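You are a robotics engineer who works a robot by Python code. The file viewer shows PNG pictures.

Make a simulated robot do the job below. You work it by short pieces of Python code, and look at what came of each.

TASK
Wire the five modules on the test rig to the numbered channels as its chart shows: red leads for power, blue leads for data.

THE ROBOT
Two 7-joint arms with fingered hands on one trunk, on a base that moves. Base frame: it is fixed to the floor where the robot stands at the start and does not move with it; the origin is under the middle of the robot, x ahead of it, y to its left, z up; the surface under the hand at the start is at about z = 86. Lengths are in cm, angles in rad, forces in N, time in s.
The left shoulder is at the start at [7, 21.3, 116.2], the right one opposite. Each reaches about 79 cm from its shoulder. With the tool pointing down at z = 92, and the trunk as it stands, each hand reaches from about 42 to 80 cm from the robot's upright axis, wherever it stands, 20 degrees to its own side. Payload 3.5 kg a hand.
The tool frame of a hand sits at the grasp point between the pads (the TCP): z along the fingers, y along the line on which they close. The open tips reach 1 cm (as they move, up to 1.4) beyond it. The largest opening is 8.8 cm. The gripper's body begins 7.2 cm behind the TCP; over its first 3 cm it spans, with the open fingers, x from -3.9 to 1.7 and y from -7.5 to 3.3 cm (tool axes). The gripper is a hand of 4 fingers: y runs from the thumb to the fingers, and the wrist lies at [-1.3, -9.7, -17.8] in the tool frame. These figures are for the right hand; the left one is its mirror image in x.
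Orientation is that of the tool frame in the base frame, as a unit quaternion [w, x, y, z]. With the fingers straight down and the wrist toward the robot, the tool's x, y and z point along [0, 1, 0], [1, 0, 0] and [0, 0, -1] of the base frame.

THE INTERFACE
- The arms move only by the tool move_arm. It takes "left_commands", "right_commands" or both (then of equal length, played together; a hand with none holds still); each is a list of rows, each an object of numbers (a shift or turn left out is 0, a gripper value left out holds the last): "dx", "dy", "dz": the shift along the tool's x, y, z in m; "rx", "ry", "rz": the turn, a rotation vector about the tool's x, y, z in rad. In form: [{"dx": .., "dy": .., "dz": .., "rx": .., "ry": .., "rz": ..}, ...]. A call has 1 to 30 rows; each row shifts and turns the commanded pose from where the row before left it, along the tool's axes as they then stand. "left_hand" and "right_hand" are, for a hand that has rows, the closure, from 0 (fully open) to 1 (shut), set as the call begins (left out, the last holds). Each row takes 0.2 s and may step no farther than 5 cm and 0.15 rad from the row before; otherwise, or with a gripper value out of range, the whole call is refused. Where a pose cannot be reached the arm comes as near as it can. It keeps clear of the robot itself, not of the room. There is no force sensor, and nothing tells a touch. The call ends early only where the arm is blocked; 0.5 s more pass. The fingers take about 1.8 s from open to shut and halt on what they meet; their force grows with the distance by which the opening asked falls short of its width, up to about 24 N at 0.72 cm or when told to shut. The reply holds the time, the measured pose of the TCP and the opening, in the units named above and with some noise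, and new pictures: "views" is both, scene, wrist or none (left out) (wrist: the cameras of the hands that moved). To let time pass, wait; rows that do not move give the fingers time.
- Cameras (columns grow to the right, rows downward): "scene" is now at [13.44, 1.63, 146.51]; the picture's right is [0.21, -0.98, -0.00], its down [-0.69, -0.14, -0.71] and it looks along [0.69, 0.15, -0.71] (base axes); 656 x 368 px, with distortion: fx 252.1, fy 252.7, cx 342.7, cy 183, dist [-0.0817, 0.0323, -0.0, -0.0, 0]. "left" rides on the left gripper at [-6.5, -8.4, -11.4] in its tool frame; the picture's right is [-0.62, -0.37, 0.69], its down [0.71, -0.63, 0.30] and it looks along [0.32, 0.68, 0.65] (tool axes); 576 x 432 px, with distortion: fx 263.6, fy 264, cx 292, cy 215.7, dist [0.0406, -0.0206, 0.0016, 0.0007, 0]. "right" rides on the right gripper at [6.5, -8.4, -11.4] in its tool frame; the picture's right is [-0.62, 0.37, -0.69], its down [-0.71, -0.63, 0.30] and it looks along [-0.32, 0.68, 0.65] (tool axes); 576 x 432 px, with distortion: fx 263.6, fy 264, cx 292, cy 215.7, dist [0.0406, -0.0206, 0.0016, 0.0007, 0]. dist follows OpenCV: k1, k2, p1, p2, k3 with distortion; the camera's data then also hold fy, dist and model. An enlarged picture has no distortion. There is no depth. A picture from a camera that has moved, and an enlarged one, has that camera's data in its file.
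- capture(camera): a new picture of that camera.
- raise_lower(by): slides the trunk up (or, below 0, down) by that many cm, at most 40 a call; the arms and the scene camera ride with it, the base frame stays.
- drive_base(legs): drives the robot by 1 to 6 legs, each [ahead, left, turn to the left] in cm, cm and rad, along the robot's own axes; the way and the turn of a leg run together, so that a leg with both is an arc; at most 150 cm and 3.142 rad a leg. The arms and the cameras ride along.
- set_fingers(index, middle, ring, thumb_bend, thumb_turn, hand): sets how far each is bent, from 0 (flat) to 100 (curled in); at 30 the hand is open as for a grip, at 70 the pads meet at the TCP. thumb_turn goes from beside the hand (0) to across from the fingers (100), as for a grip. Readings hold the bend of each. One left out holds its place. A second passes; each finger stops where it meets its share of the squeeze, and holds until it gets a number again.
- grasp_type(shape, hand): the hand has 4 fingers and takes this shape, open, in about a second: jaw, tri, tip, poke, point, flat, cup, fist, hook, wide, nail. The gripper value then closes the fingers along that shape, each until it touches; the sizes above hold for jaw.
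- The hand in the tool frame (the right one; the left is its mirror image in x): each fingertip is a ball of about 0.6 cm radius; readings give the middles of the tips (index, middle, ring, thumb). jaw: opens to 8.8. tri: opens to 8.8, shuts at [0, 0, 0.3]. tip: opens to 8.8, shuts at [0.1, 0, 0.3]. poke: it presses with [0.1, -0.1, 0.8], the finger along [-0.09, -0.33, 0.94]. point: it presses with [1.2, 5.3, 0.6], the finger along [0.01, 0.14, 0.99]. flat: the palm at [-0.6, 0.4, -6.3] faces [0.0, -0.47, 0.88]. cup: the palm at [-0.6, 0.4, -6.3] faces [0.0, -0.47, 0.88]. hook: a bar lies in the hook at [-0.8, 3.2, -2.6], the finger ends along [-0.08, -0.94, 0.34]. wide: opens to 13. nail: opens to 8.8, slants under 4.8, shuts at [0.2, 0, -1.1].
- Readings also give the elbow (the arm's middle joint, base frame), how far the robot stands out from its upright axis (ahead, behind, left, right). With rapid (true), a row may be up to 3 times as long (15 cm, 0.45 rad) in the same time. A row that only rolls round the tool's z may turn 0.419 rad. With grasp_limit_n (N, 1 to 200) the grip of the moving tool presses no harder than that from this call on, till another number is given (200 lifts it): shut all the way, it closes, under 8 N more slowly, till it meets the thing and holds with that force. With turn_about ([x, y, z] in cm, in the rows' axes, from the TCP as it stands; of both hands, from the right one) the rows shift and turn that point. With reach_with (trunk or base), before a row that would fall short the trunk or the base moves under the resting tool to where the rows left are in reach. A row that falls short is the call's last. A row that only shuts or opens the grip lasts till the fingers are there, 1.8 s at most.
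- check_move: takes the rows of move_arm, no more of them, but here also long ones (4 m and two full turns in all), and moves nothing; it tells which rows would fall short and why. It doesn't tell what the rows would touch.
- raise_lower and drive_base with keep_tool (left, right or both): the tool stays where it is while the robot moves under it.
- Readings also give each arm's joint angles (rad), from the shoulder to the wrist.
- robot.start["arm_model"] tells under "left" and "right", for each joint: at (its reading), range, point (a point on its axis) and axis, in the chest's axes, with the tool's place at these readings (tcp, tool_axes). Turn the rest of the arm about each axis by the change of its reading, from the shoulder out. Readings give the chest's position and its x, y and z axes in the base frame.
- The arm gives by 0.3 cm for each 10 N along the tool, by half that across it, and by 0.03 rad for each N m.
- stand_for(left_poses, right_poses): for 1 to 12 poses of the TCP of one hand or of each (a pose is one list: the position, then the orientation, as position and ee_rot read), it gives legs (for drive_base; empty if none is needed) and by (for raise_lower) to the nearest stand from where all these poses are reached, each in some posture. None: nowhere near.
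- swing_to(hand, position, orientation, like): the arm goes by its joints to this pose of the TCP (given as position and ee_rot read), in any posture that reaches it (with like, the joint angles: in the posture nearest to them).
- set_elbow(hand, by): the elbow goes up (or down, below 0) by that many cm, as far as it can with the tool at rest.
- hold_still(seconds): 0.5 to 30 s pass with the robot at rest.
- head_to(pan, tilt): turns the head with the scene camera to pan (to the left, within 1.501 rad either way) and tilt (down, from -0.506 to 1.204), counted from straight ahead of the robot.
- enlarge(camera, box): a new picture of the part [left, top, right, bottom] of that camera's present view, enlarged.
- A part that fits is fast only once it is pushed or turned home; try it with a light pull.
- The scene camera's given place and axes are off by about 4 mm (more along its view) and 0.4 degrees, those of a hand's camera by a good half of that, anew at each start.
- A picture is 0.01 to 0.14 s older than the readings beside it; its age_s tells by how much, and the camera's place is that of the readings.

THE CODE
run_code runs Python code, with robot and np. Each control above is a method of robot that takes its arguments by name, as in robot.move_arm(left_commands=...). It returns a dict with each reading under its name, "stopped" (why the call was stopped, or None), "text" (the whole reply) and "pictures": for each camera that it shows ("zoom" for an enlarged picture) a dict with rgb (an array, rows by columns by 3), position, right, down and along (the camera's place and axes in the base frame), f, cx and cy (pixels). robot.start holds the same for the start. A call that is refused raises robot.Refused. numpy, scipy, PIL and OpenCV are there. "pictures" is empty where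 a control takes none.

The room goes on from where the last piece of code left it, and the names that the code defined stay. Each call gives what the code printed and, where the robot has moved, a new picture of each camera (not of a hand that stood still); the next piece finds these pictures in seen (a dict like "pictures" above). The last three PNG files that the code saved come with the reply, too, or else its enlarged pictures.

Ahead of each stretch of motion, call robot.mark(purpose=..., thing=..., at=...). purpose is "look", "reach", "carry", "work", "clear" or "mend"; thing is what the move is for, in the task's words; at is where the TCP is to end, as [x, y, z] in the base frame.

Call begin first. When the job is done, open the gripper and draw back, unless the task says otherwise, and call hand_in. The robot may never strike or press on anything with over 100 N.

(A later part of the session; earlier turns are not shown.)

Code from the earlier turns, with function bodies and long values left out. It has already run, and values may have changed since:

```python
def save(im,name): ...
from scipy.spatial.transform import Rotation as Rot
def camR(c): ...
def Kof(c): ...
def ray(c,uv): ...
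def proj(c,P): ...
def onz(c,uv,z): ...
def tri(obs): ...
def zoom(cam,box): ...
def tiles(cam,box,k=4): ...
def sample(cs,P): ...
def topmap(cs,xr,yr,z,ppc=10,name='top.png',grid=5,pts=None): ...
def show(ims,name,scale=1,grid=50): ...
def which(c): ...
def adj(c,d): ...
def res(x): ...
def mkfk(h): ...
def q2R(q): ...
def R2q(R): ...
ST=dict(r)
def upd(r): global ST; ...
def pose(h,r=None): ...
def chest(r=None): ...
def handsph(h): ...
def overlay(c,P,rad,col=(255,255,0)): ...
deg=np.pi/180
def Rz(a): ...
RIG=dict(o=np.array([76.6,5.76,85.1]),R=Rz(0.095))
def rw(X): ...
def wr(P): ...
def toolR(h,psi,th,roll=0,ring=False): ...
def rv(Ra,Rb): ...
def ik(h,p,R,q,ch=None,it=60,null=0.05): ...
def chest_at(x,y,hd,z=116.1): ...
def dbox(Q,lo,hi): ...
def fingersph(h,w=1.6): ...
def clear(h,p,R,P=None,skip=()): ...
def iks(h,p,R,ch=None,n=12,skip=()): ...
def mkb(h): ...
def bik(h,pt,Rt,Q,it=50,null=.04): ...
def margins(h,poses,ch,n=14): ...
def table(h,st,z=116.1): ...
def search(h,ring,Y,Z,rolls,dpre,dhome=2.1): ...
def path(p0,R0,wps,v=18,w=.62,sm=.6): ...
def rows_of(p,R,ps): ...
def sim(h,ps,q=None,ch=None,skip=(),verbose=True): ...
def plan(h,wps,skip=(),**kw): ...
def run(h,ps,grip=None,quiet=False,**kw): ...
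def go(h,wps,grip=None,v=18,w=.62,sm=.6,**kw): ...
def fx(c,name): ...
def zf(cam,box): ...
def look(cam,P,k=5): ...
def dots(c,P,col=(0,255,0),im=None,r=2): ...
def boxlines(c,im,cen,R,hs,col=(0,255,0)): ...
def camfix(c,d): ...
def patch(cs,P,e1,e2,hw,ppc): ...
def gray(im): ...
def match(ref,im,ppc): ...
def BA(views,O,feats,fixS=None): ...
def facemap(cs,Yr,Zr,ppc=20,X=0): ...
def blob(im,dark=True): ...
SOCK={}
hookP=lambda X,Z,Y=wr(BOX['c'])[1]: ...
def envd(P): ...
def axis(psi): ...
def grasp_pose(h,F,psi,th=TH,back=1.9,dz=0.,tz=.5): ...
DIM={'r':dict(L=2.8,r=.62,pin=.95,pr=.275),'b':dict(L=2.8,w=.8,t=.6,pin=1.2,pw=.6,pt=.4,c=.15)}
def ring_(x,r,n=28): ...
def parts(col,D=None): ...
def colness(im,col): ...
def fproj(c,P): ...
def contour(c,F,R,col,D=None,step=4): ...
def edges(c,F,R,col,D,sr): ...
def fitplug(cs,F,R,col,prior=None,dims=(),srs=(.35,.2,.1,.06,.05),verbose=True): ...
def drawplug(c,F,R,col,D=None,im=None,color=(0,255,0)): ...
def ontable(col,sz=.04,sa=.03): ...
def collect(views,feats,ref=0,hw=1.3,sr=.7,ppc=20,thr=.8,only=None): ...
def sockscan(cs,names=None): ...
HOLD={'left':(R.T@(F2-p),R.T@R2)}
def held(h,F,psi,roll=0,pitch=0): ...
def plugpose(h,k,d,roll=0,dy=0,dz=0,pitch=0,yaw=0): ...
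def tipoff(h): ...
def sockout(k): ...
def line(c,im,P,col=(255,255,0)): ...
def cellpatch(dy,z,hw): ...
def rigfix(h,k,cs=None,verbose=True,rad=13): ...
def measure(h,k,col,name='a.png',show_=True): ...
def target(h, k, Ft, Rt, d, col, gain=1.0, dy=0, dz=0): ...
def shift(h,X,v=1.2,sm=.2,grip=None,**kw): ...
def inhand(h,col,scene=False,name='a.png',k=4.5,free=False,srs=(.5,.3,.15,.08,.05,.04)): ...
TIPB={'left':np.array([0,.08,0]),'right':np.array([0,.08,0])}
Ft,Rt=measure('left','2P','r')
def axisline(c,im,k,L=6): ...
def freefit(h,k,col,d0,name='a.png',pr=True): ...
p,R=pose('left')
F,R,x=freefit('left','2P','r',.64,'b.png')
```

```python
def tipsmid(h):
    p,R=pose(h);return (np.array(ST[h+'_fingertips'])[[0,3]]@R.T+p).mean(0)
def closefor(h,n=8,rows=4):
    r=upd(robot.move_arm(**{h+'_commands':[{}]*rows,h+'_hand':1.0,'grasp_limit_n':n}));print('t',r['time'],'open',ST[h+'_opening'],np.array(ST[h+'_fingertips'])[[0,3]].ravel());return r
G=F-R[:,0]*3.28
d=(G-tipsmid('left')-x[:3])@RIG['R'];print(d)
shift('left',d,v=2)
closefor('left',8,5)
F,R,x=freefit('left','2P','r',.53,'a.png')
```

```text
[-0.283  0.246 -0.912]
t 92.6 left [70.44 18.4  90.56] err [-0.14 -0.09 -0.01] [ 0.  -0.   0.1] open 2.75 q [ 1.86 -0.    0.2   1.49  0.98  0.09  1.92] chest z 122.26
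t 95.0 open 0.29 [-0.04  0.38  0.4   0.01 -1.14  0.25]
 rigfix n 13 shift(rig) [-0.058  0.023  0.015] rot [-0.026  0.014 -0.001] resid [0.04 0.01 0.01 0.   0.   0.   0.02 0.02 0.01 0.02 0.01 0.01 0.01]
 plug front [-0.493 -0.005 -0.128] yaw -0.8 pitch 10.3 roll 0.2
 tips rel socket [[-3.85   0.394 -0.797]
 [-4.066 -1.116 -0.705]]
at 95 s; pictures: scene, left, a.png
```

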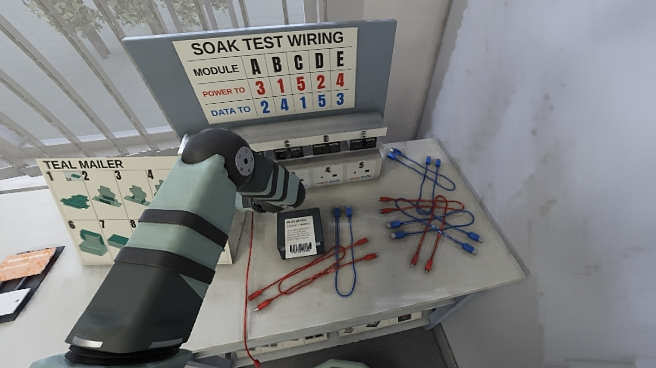

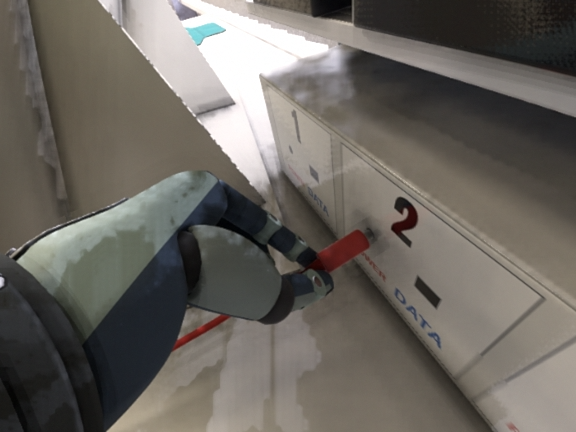

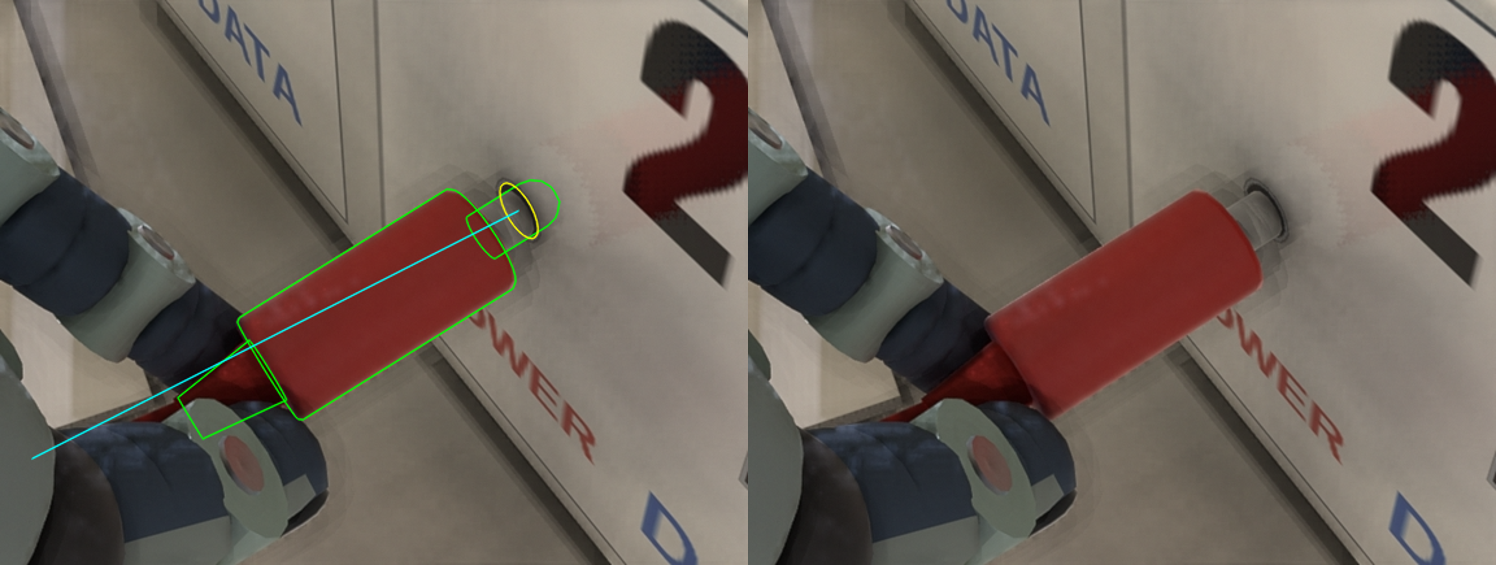

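```python
robot.mark(purpose='work',thing='red lead for channel 2 power')
p,R=pose('left')
go('left',[(p+RIG['R']@[0,0,.66],R),(p+RIG['R']@[.55,0,.66],R)],v=1.2,sm=.2)
print(np.array(ST['left_fingertips'])[[0,3]].ravel())
F,R,x=freefit('left','2P','r',.3,'a.png')
```

```text
t 96.6 left [70.45 18.68 91.14] err [-0.49  0.2  -0.09] [-0.3  0.4 -0.2] open 0.0 q [1.87 0.   0.2  1.48 0.98 0.07 1.9 ] chest z 122.2
[-0.34 -0.13  0.22 -0.07 -1.2   0.31]
 rigfix n 13 shift(rig) [-0.01   0.092 -0.018] rot [-0.03  -0.049 -0.149] resid [0.01 0.01 0.   0.   0.01 0.   0.01 0.03 0.03 0.01 0.   0.   0.01]
 plug front [-0.431 -0.002 -0.02 ] yaw 3.0 pitch -2.3 roll 0.0
 tips rel socket [[-3.617  0.203  0.064]
 [-3.829 -0.858 -0.171]]
at 97 s; pictures: scene, left, a.png
```

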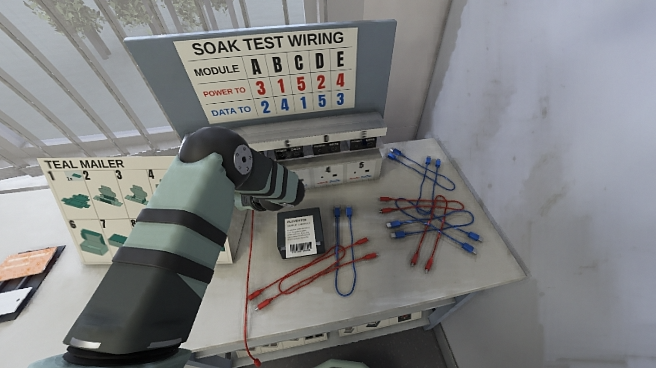

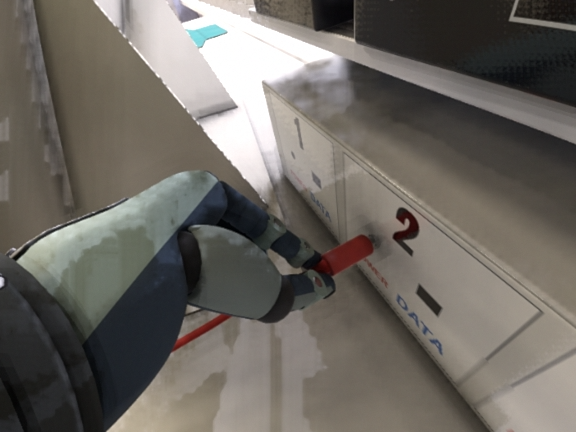

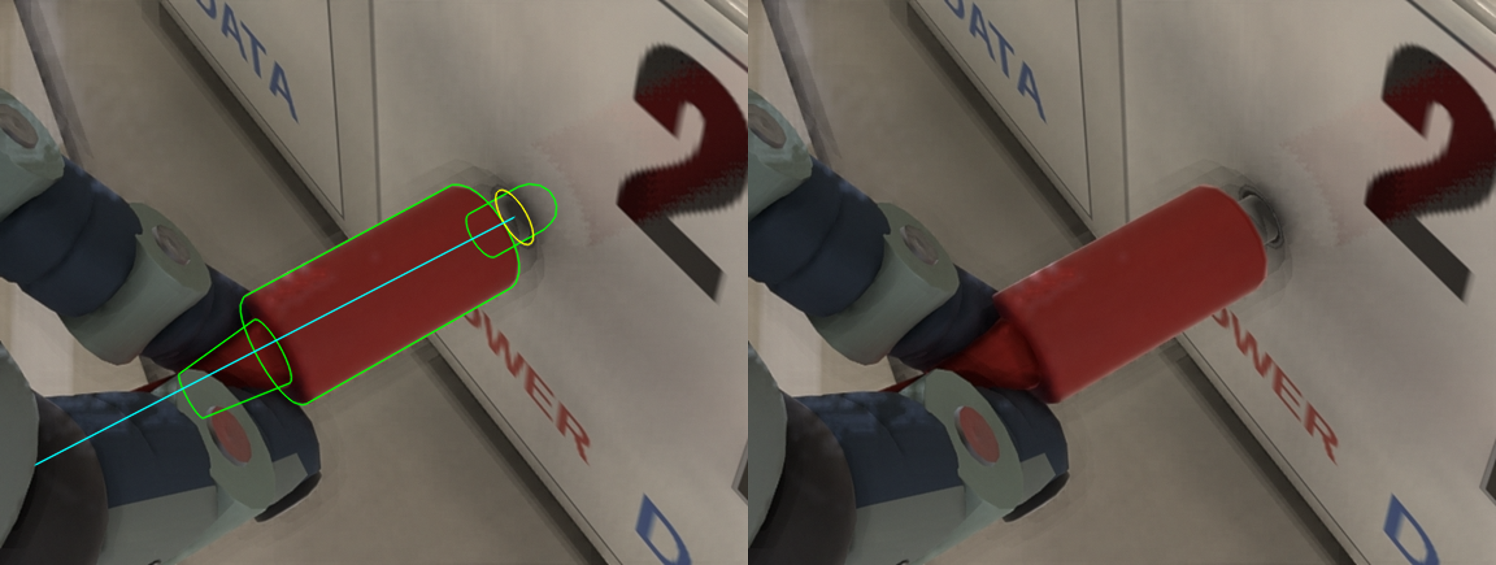

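```python
shift('left',[.5,0.05,0])
print(np.array(ST['left_fingertips'])[[0,3]].ravel(),ST['chest position'])
F,R,x=freefit('left','2P','r',.2,'a.png')
```

```text
t 97.6 left [70.6  18.93 91.09] err [-0.34  0.15 -0.05] [-0.1  0.4  0.2] open 0.0 q [1.87 0.   0.2  1.47 0.98 0.06 1.89] chest z 122.19
[-0.36 -0.2   0.14 -0.07 -1.2   0.31] [6.91, -2.79, 122.19]
 rigfix n 13 shift(rig) [0.018 0.127 0.098] rot [-0.06  -0.043 -0.154] resid [0.01 0.01 0.   0.   0.02 0.   0.01 0.02 0.03 0.01 0.   0.   0.01]
 plug front [-0.416  0.004 -0.015] yaw 2.8 pitch -3.2 roll 0.1
 tips rel socket [[-3.45   0.403  0.203]
 [-3.629 -0.589 -0.11 ]]
at 98 s; pictures: scene, a.png
```

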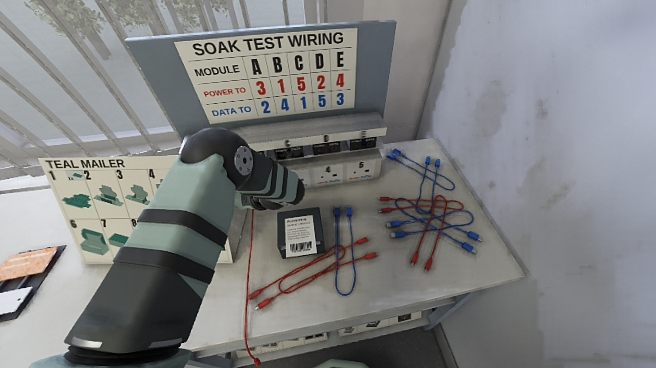

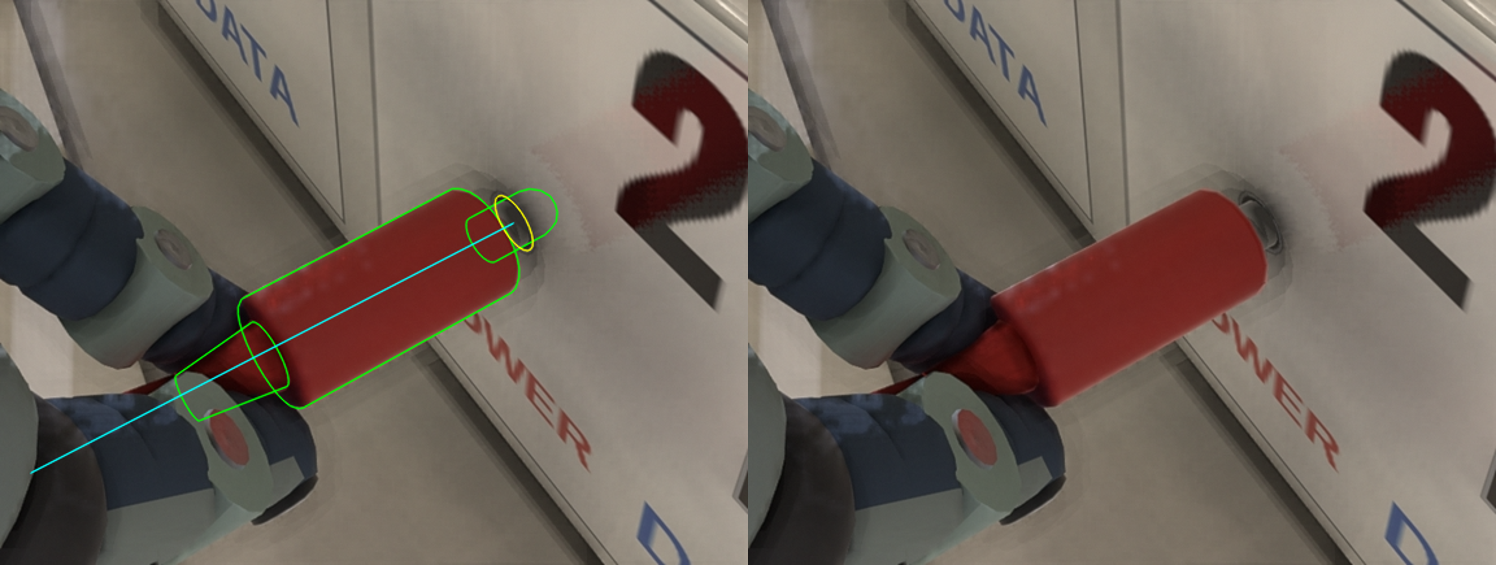

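```python
robot.mark(purpose='work',thing='red lead for channel 2 power')
p,R=pose('left')
run('left',path(p,R,[(p+RIG['R']@[-.85,-.1,0],R)],v=2,sm=.2)+[(p+RIG['R']@[-.85,-.1,0],R)]*2,grip=.7)
F,R,x=freefit('left','2P','r',.42,'a.png')
```

```text
t 99.1 left [70.81 18.46 91.04] err [ 1.05 -0.28 -0.05] [ 0.3 -0.8  0.1] open 2.74 q [ 1.87 -0.    0.2   1.49  0.98  0.08  1.91] chest z 122.26
 rigfix n 10 shift(rig) [ 0.039  0.107 -0.041] rot [-0.097  0.007  0.021] resid [0.02 0.01 0.   0.   0.02 0.   0.01 0.03 0.   0.  ]
 plug front [-0.442  0.021 -0.022] yaw -0.3 pitch 0.4 roll 0.0
 tips rel socket [[-3.273  2.125 -0.309]
 [-3.425 -1.872 -0.327]]
at 99 s; pictures: scene, right, left, a.png
```

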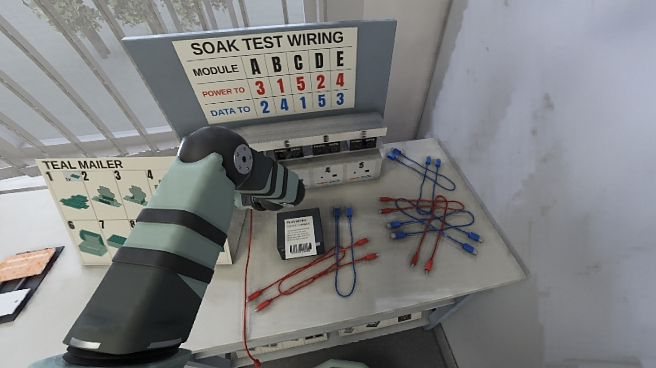

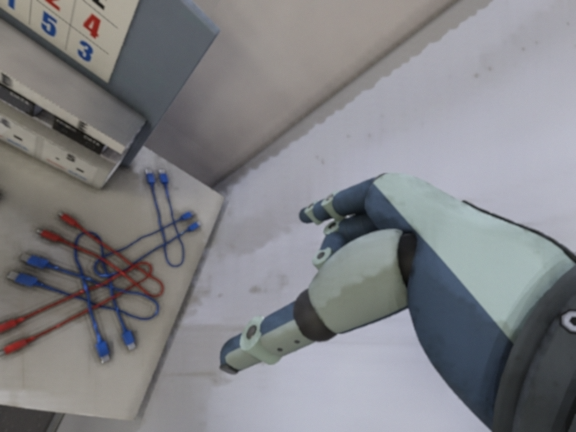

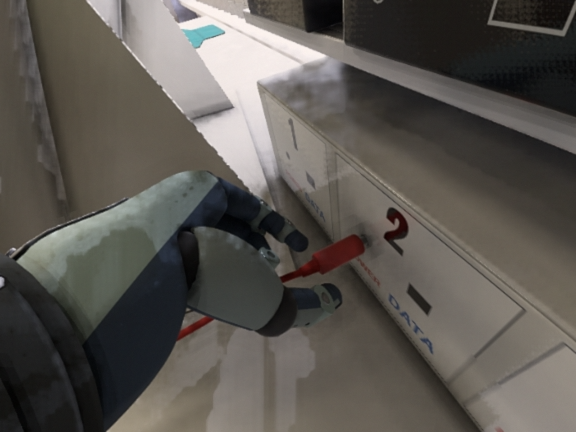

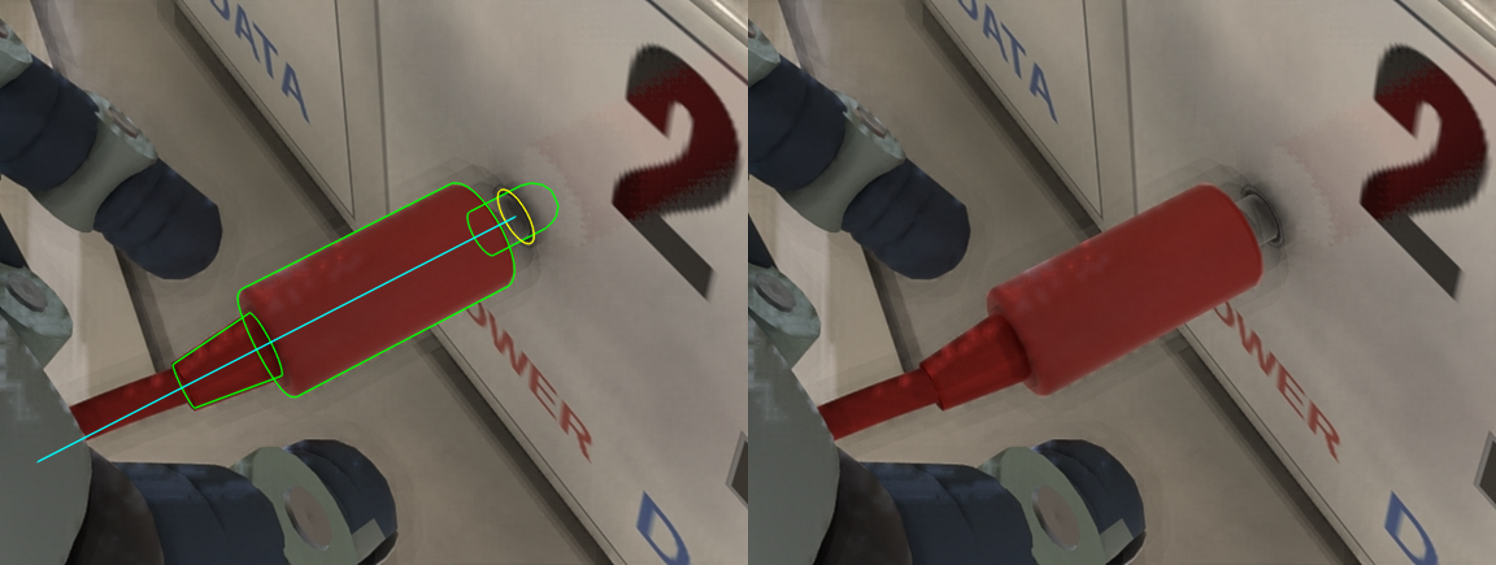

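```python
shift('left',[-.45,-.1,.42],v=2)
closefor('left',8,5)
F,R,x=freefit('left','2P','r',.44,'a.png');c0=np.array(ST['chest position'])
shift('left',[1.9,0,0],v=2)
print(np.array(ST['left_fingertips'])[[0,3]].ravel(),np.array(ST['chest position'])-c0)
F,R,x=freefit('left','2P','r',.3,'b.png')
```

```text
t 100.0 left [70.34 18.34 91.69] err [-0.03  0.02  0.23] [ 0.  -0.1 -0. ] open 2.73 q [ 1.89 -0.    0.21  1.52  0.99  0.09  1.92] chest z 122.21
t 102.3 open 0.01 [-0.07  0.33  0.29  0.14 -0.45  0.31]
 rigfix n 16 shift(rig) [0.028 0.167 0.047] rot [-0.147 -0.115 -0.058] resid [0.   0.01 0.02 0.01 0.   0.   0.01 0.   0.   0.03 0.03 0.01 0.   0.   0.01 0.  ]
 plug front [-0.437  0.025 -0.116] yaw -3.1 pitch 12.5 roll 0.3
 tips rel socket [[-3.847  0.425  0.451]
 [-4.043 -0.345  0.307]]
t 104.0 left [72.05 18.51 91.8 ] err [-0.2  -0.03  0.12] [-0.1  0.1  0. ] open 0.01 q [ 1.87 -0.    0.2   1.43  0.97  0.05  1.86] chest z 122.15
[-0.14  0.25  0.3   0.2  -0.48  0.35] [-0.17 -0.1  -0.06]
 rigfix n 9 shift(rig) [-0.061  0.032  0.053] rot [ 0.022  0.084 -0.108] resid [0.   0.02 0.   0.   0.   0.01 0.03 0.01 0.  ]
 plug front [-0.498  0.011 -0.144] yaw -0.2 pitch 14.6 roll -0.1
 tips rel socket [[-2.182  0.195  0.612]
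 [-2.459 -0.52   0.363]]
at 104 s; pictures: scene, left, a.png, b.png
```

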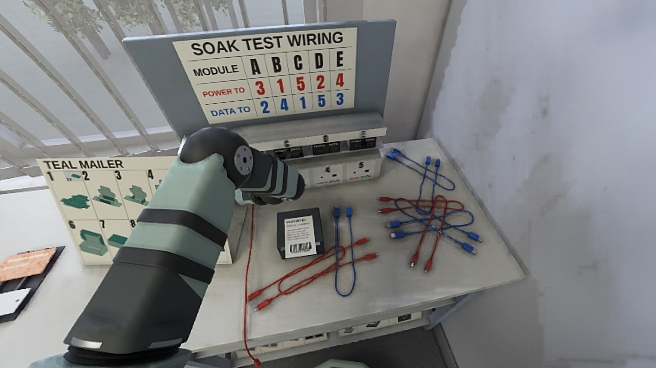

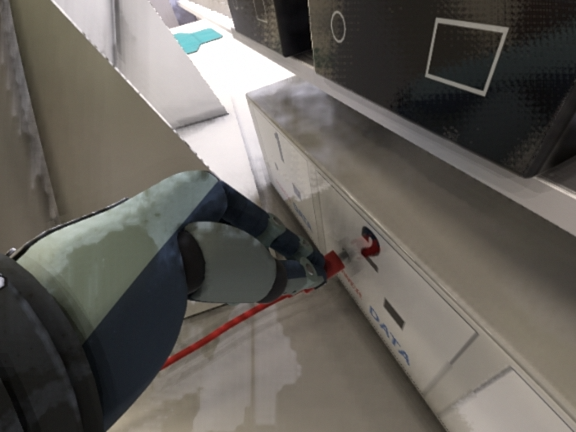

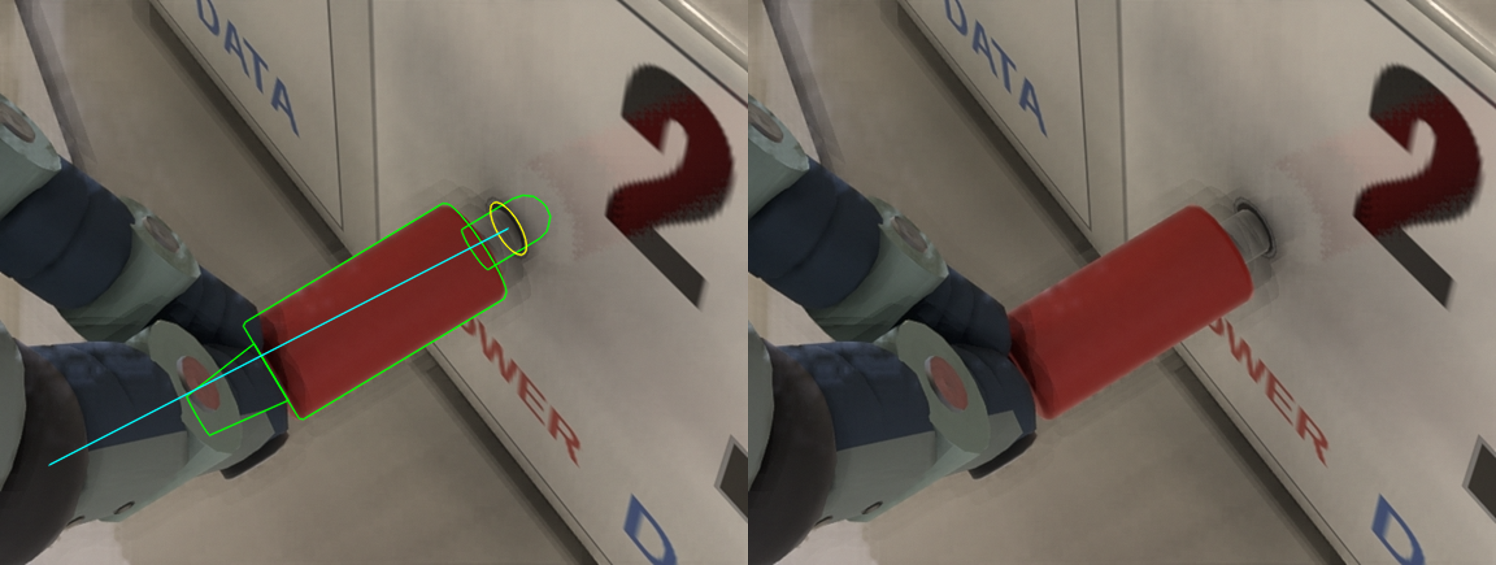

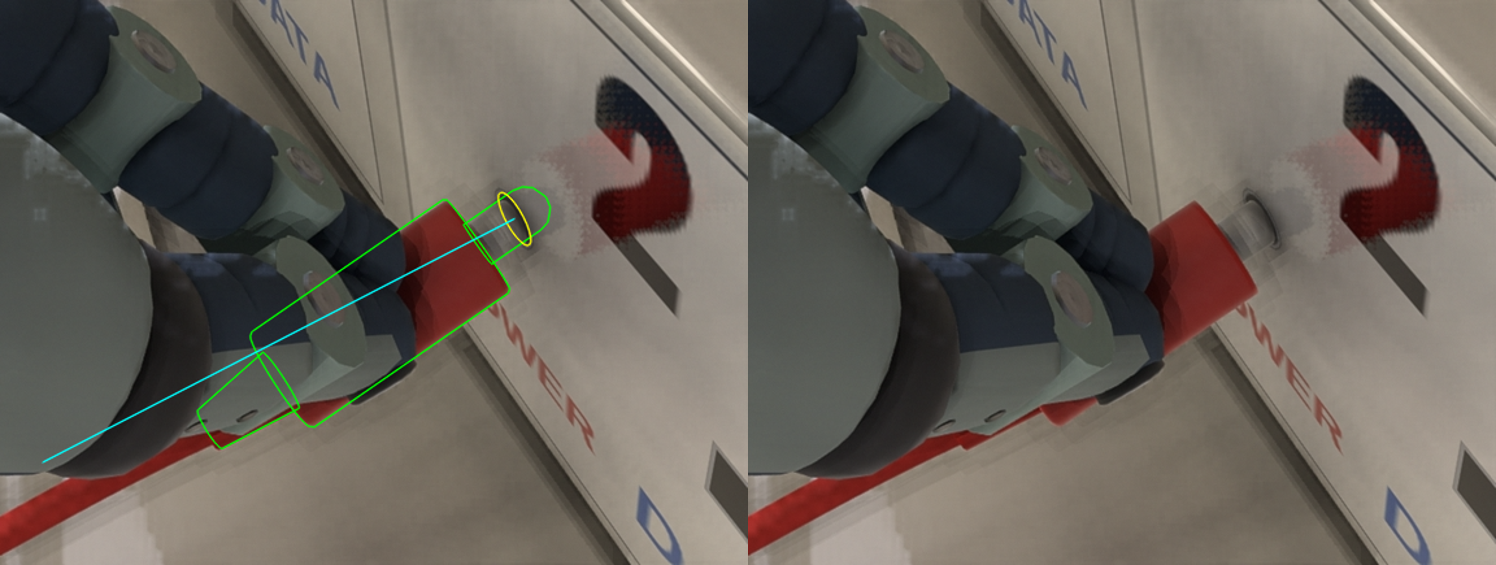

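```python
robot.mark(purpose='mend',thing='red lead for channel 2 power')
p,R=pose('left')
run('left',[(p,R)]*2+path(p,R,[(p+RIG['R']@[-1.3,0.1,-.45],R)],v=3,sm=.2),grip=.7)
F,R,x=freefit('left','2P','r',.44,'a.png')
```

```text
t 106.3 left [70.97 18.54 91.13] err [ 0.22  0.06 -0.22] [-0.   0.  -0.1] open 2.75 q [1.87 0.   0.2  1.48 0.98 0.08 1.9 ] chest z 122.35
 rigfix n 13 shift(rig) [-0.018  0.094  0.02 ] rot [ 0.018  0.083 -0.038] resid [0.02 0.01 0.01 0.   0.   0.01 0.04 0.   0.   0.02 0.02 0.01 0.01]
 plug front [-0.522  0.005 -0.135] yaw -0.3 pitch 9.9 roll -0.0
 tips rel socket [[-3.247  1.981 -0.132]
 [-3.523 -1.87  -0.088]]
at 106 s; pictures: scene, left, a.png
```

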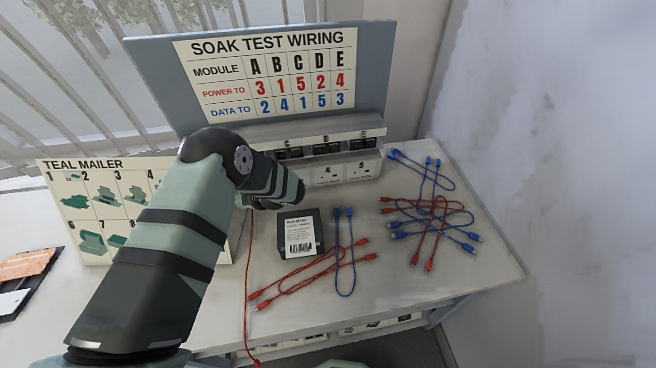

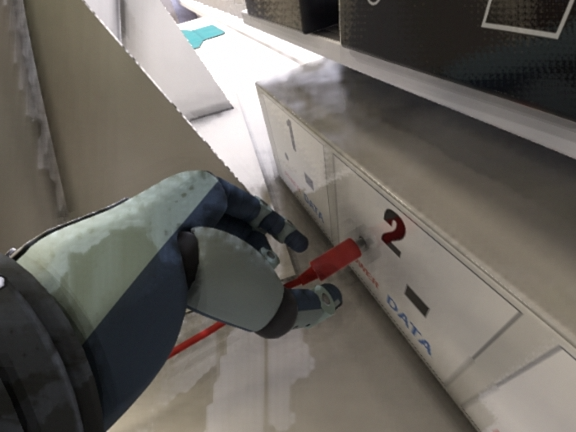

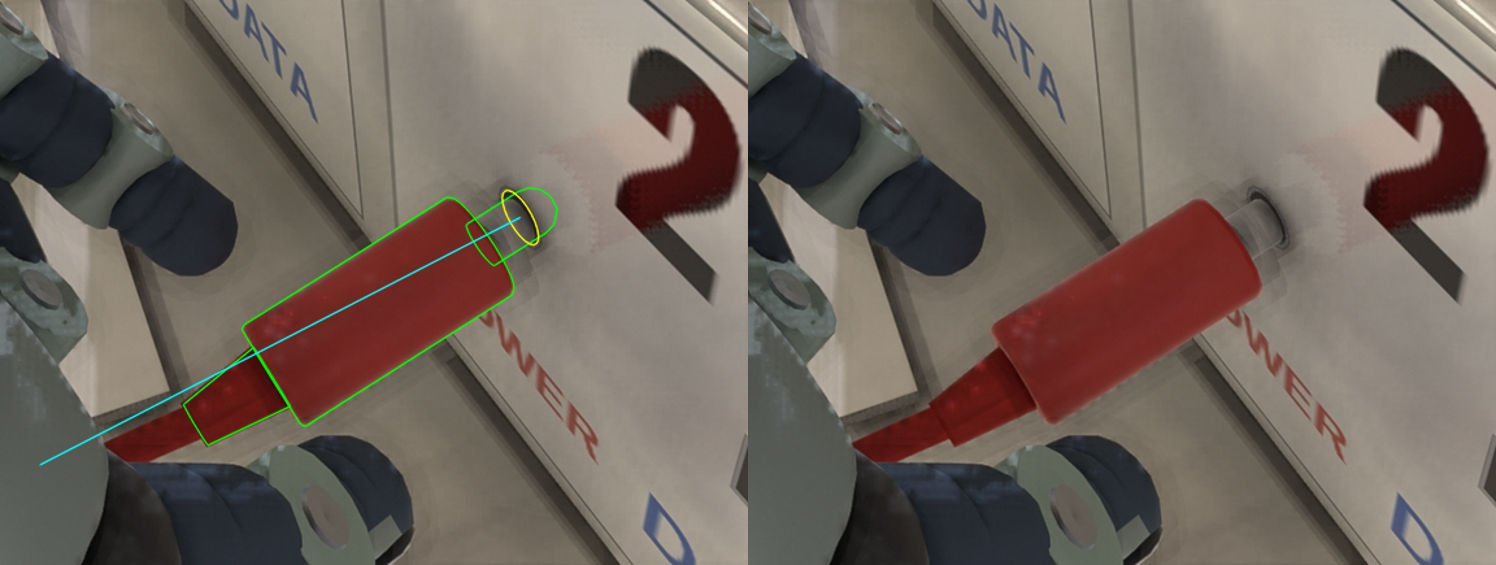

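```python
G=F-R[:,0]*1.8
d=(G-tipsmid('left')-x[:3])@RIG['R'];print(d)
p,R_=pose('left');run('left',path(p,R_,[(p+RIG['R']@d,R_)],v=2,sm=.3)+[(p+RIG['R']@d,R_)])
F,R,x=freefit('left','2P','r',.52,'a.png')
print('tips in plug frame',(np.array(ST['left_fingertips'])[[0,3]]@pose('left')[1].T+pose('left')[0]+x[:3]-F)@R)
```

```text
[ 1.09  -0.042 -0.335]
t 107.6 left [72.   18.64 90.73] err [-0.06  0.03 -0.06] [ 0.1  0.1 -0. ] open 2.75 q [ 1.84 -0.    0.19  1.41  0.97  0.06  1.87] chest z 122.35
 rigfix n 12 shift(rig) [-0.084  0.076  0.08 ] rot [ 0.034  0.154 -0.07 ] resid [0.01 0.   0.01 0.   0.   0.   0.   0.   0.02 0.03 0.02 0.02]
 plug front [-0.519  0.008 -0.143] yaw -1.1 pitch 10.9 roll 0.1
 tips rel socket [[-2.277  1.958 -0.477]
 [-2.555 -1.893 -0.426]]
tips in plug frame [[-1.827  1.916  0.008]
 [-2.017 -1.939  0.105]]
at 108 s; pictures: scene, left, a.png
```

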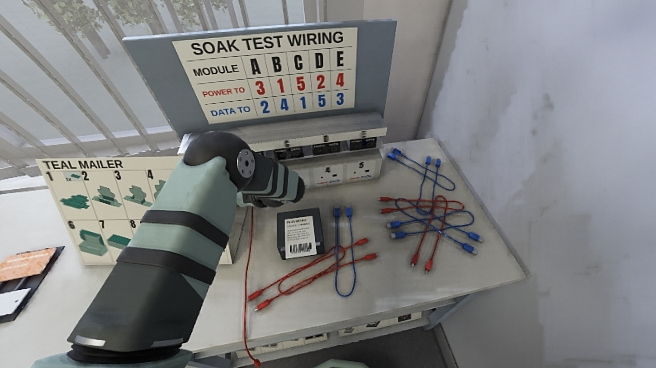

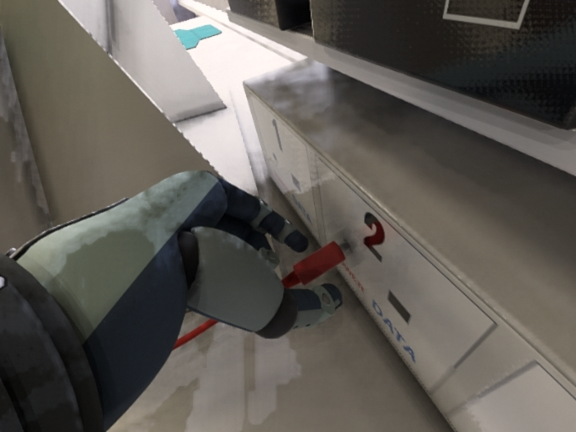

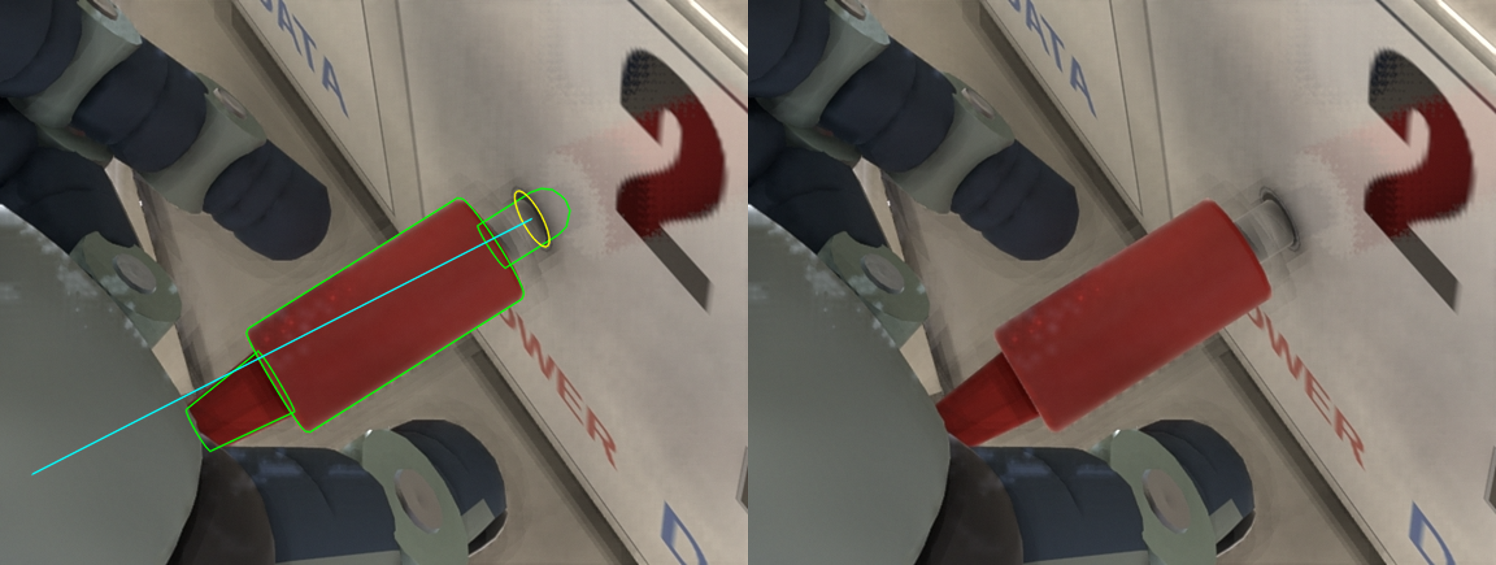

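```python
def tipsin(h,F,R,x):
    p,Rt=pose(h);o=(np.array(ST[h+'_fingertips'])[[0,3]]@Rt.T+p+x[:3]-F)@R;print(' tips in plug frame',o.round(2).tolist());return o
def nudge(h,X,v=1.2,hold=1,**kw):
    p,R=pose(h);q=p+RIG['R']@np.array(X,float);return run(h,path(p,R,[(q,R)],v=v,sm=.2)+[(q,R)]*hold,**kw)
closefor('left',14,3)
F,R,x=freefit('left','2P','r',.52,'a.png');tipsin('left',F,R,x)
robot.mark(purpose='work',thing='red lead for channel 2 power')
nudge('left',[0,0,.42])
F,R,x=freefit('left','2P','r',.52,'b.png');tipsin('left',F,R,x)
```

```text
t 109.7 open 0.87 [-0.02  0.88  0.26 -0.12 -1.22  0.18]
 rigfix n 12 shift(rig) [-0.076  0.081  0.058] rot [ 0.054  0.187 -0.088] resid [0.   0.   0.01 0.   0.   0.   0.   0.   0.02 0.02 0.02 0.02]
 plug front [-0.533 -0.004 -0.102] yaw -0.9 pitch 7.9 roll -0.2
 tips rel socket [[-2.309  1.024 -0.485]
 [-2.39  -1.075 -0.361]]
 tips in plug frame [[-1.83, 1.0, -0.13], [-1.86, -1.1, -0.01]]
t 110.7 left [72.01 18.57 91.11] err [ 0.   -0.08 -0.05] [ 0.1  0.1 -0. ] open 0.87 q [ 1.86 -0.    0.2   1.42  0.97  0.05  1.86] chest z 122.34
 rigfix n 10 shift(rig) [ 0.124 -0.007 -0.084] rot [-0.026  0.161 -0.076] resid [0.01 0.01 0.   0.   0.   0.01 0.01 0.04 0.03 0.02]
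 plug front [-0.52   0.02  -0.024] yaw -0.9 pitch -0.2 roll -0.0
 tips rel socket [[-2.117  0.856 -0.259]
 [-2.318 -1.106 -0.229]]
 tips in plug frame [[-1.61, 0.81, -0.24], [-1.78, -1.15, -0.21]]
at 111 s; pictures: scene, left, a.png, b.png
```

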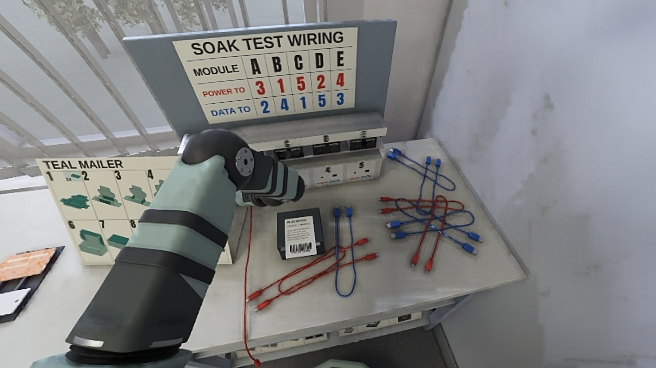

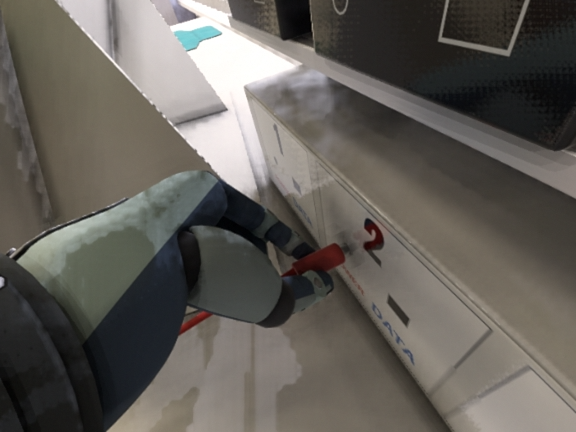

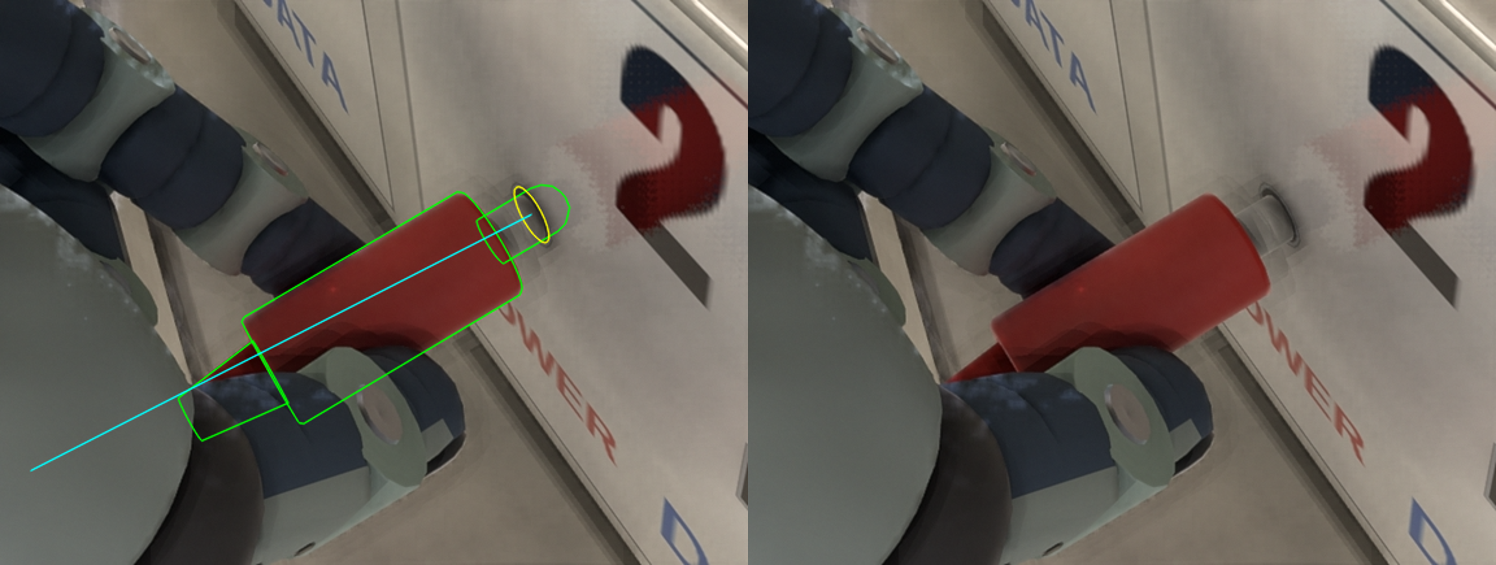

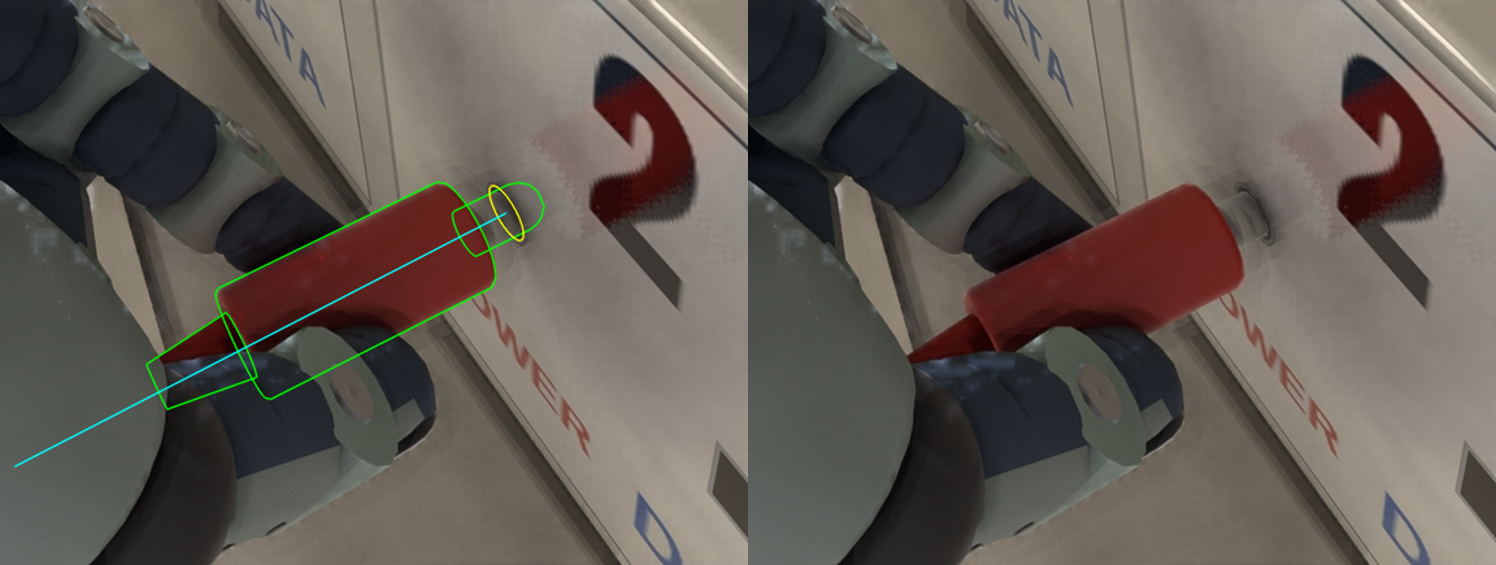

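```python
c0=np.array(ST['chest position'])
nudge('left',[.8,0,0.03],v=1.0,grip=1.0,grasp_limit_n=20)
print(np.array(ST['left_fingertips'])[[0,3]].ravel(),np.array(ST['chest position'])-c0)
F,R,x=freefit('left','2P','r',.4,'a.png');tipsin('left',F,R,x)
```

```text
t 112.2 left [72.3  18.73 91.16] err [-0.51  0.08  0.02] [-0.2  0.4  0.1] open 0.78 q [ 1.84 -0.    0.19  1.39  0.97  0.04  1.84] chest z 122.36
[-0.02  0.88  0.26  0.24 -1.05  0.05] [-0.15  0.16  0.02]
 rigfix n 10 shift(rig) [ 0.131  0.142 -0.061] rot [ 0.009  0.187 -0.141] resid [0.   0.01 0.   0.   0.   0.01 0.01 0.06 0.02 0.02]
 plug front [-0.441  0.079 -0.009] yaw -5.5 pitch -0.4 roll 0.1
 tips rel socket [[-1.808  1.136 -0.184]
 [-2.242 -0.774 -0.179]]
 tips in plug frame [[-1.46, 0.92, -0.18], [-1.71, -1.02, -0.18]]
at 112 s; pictures: scene, a.png
```

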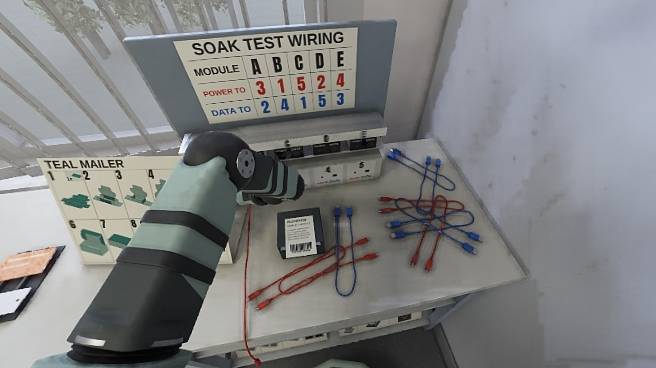

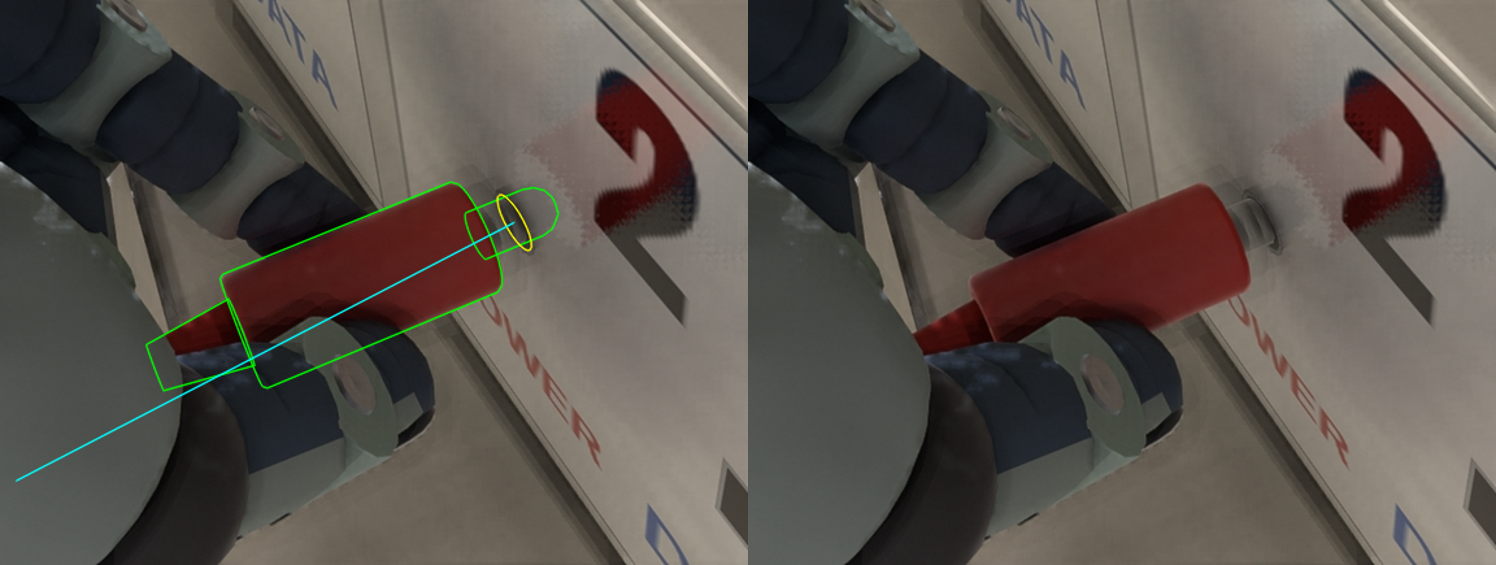

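```python
nudge('left',[.25,-.33,0.0],v=.8)
print(np.array(ST['left_fingertips'])[[0,3]].ravel(),np.array(ST['chest position'])-c0)
F,R,x=freefit('left','2P','r',.4,'a.png');tipsin('left',F,R,x)
```

```text
t 113.6 left [72.62 18.6  91.08] err [ 0.04  0.17 -0.08] [-0.1 -0.  -0.1] open 0.78 q [ 1.84 -0.01  0.19  1.36  0.97  0.02  1.83] chest z 122.35
[-0.15  0.89  0.33  0.   -0.97  0.07] [-0.12  0.19  0.01]
 rigfix n 6 shift(rig) [ 0.245 -0.005  0.027] rot [ 0.027  0.32  -0.077] resid [0.01 0.   0.   0.   0.01 0.01]
 plug front [-0.063  0.019 -0.021] yaw 0.9 pitch -2.6 roll 0.0
 tips rel socket [[-1.245  0.83  -0.151]
 [-1.613 -1.014 -0.042]]
 tips in plug frame [[-1.16, 0.83, -0.18], [-1.56, -1.01, -0.09]]
at 114 s; pictures: scene, left, a.png
```

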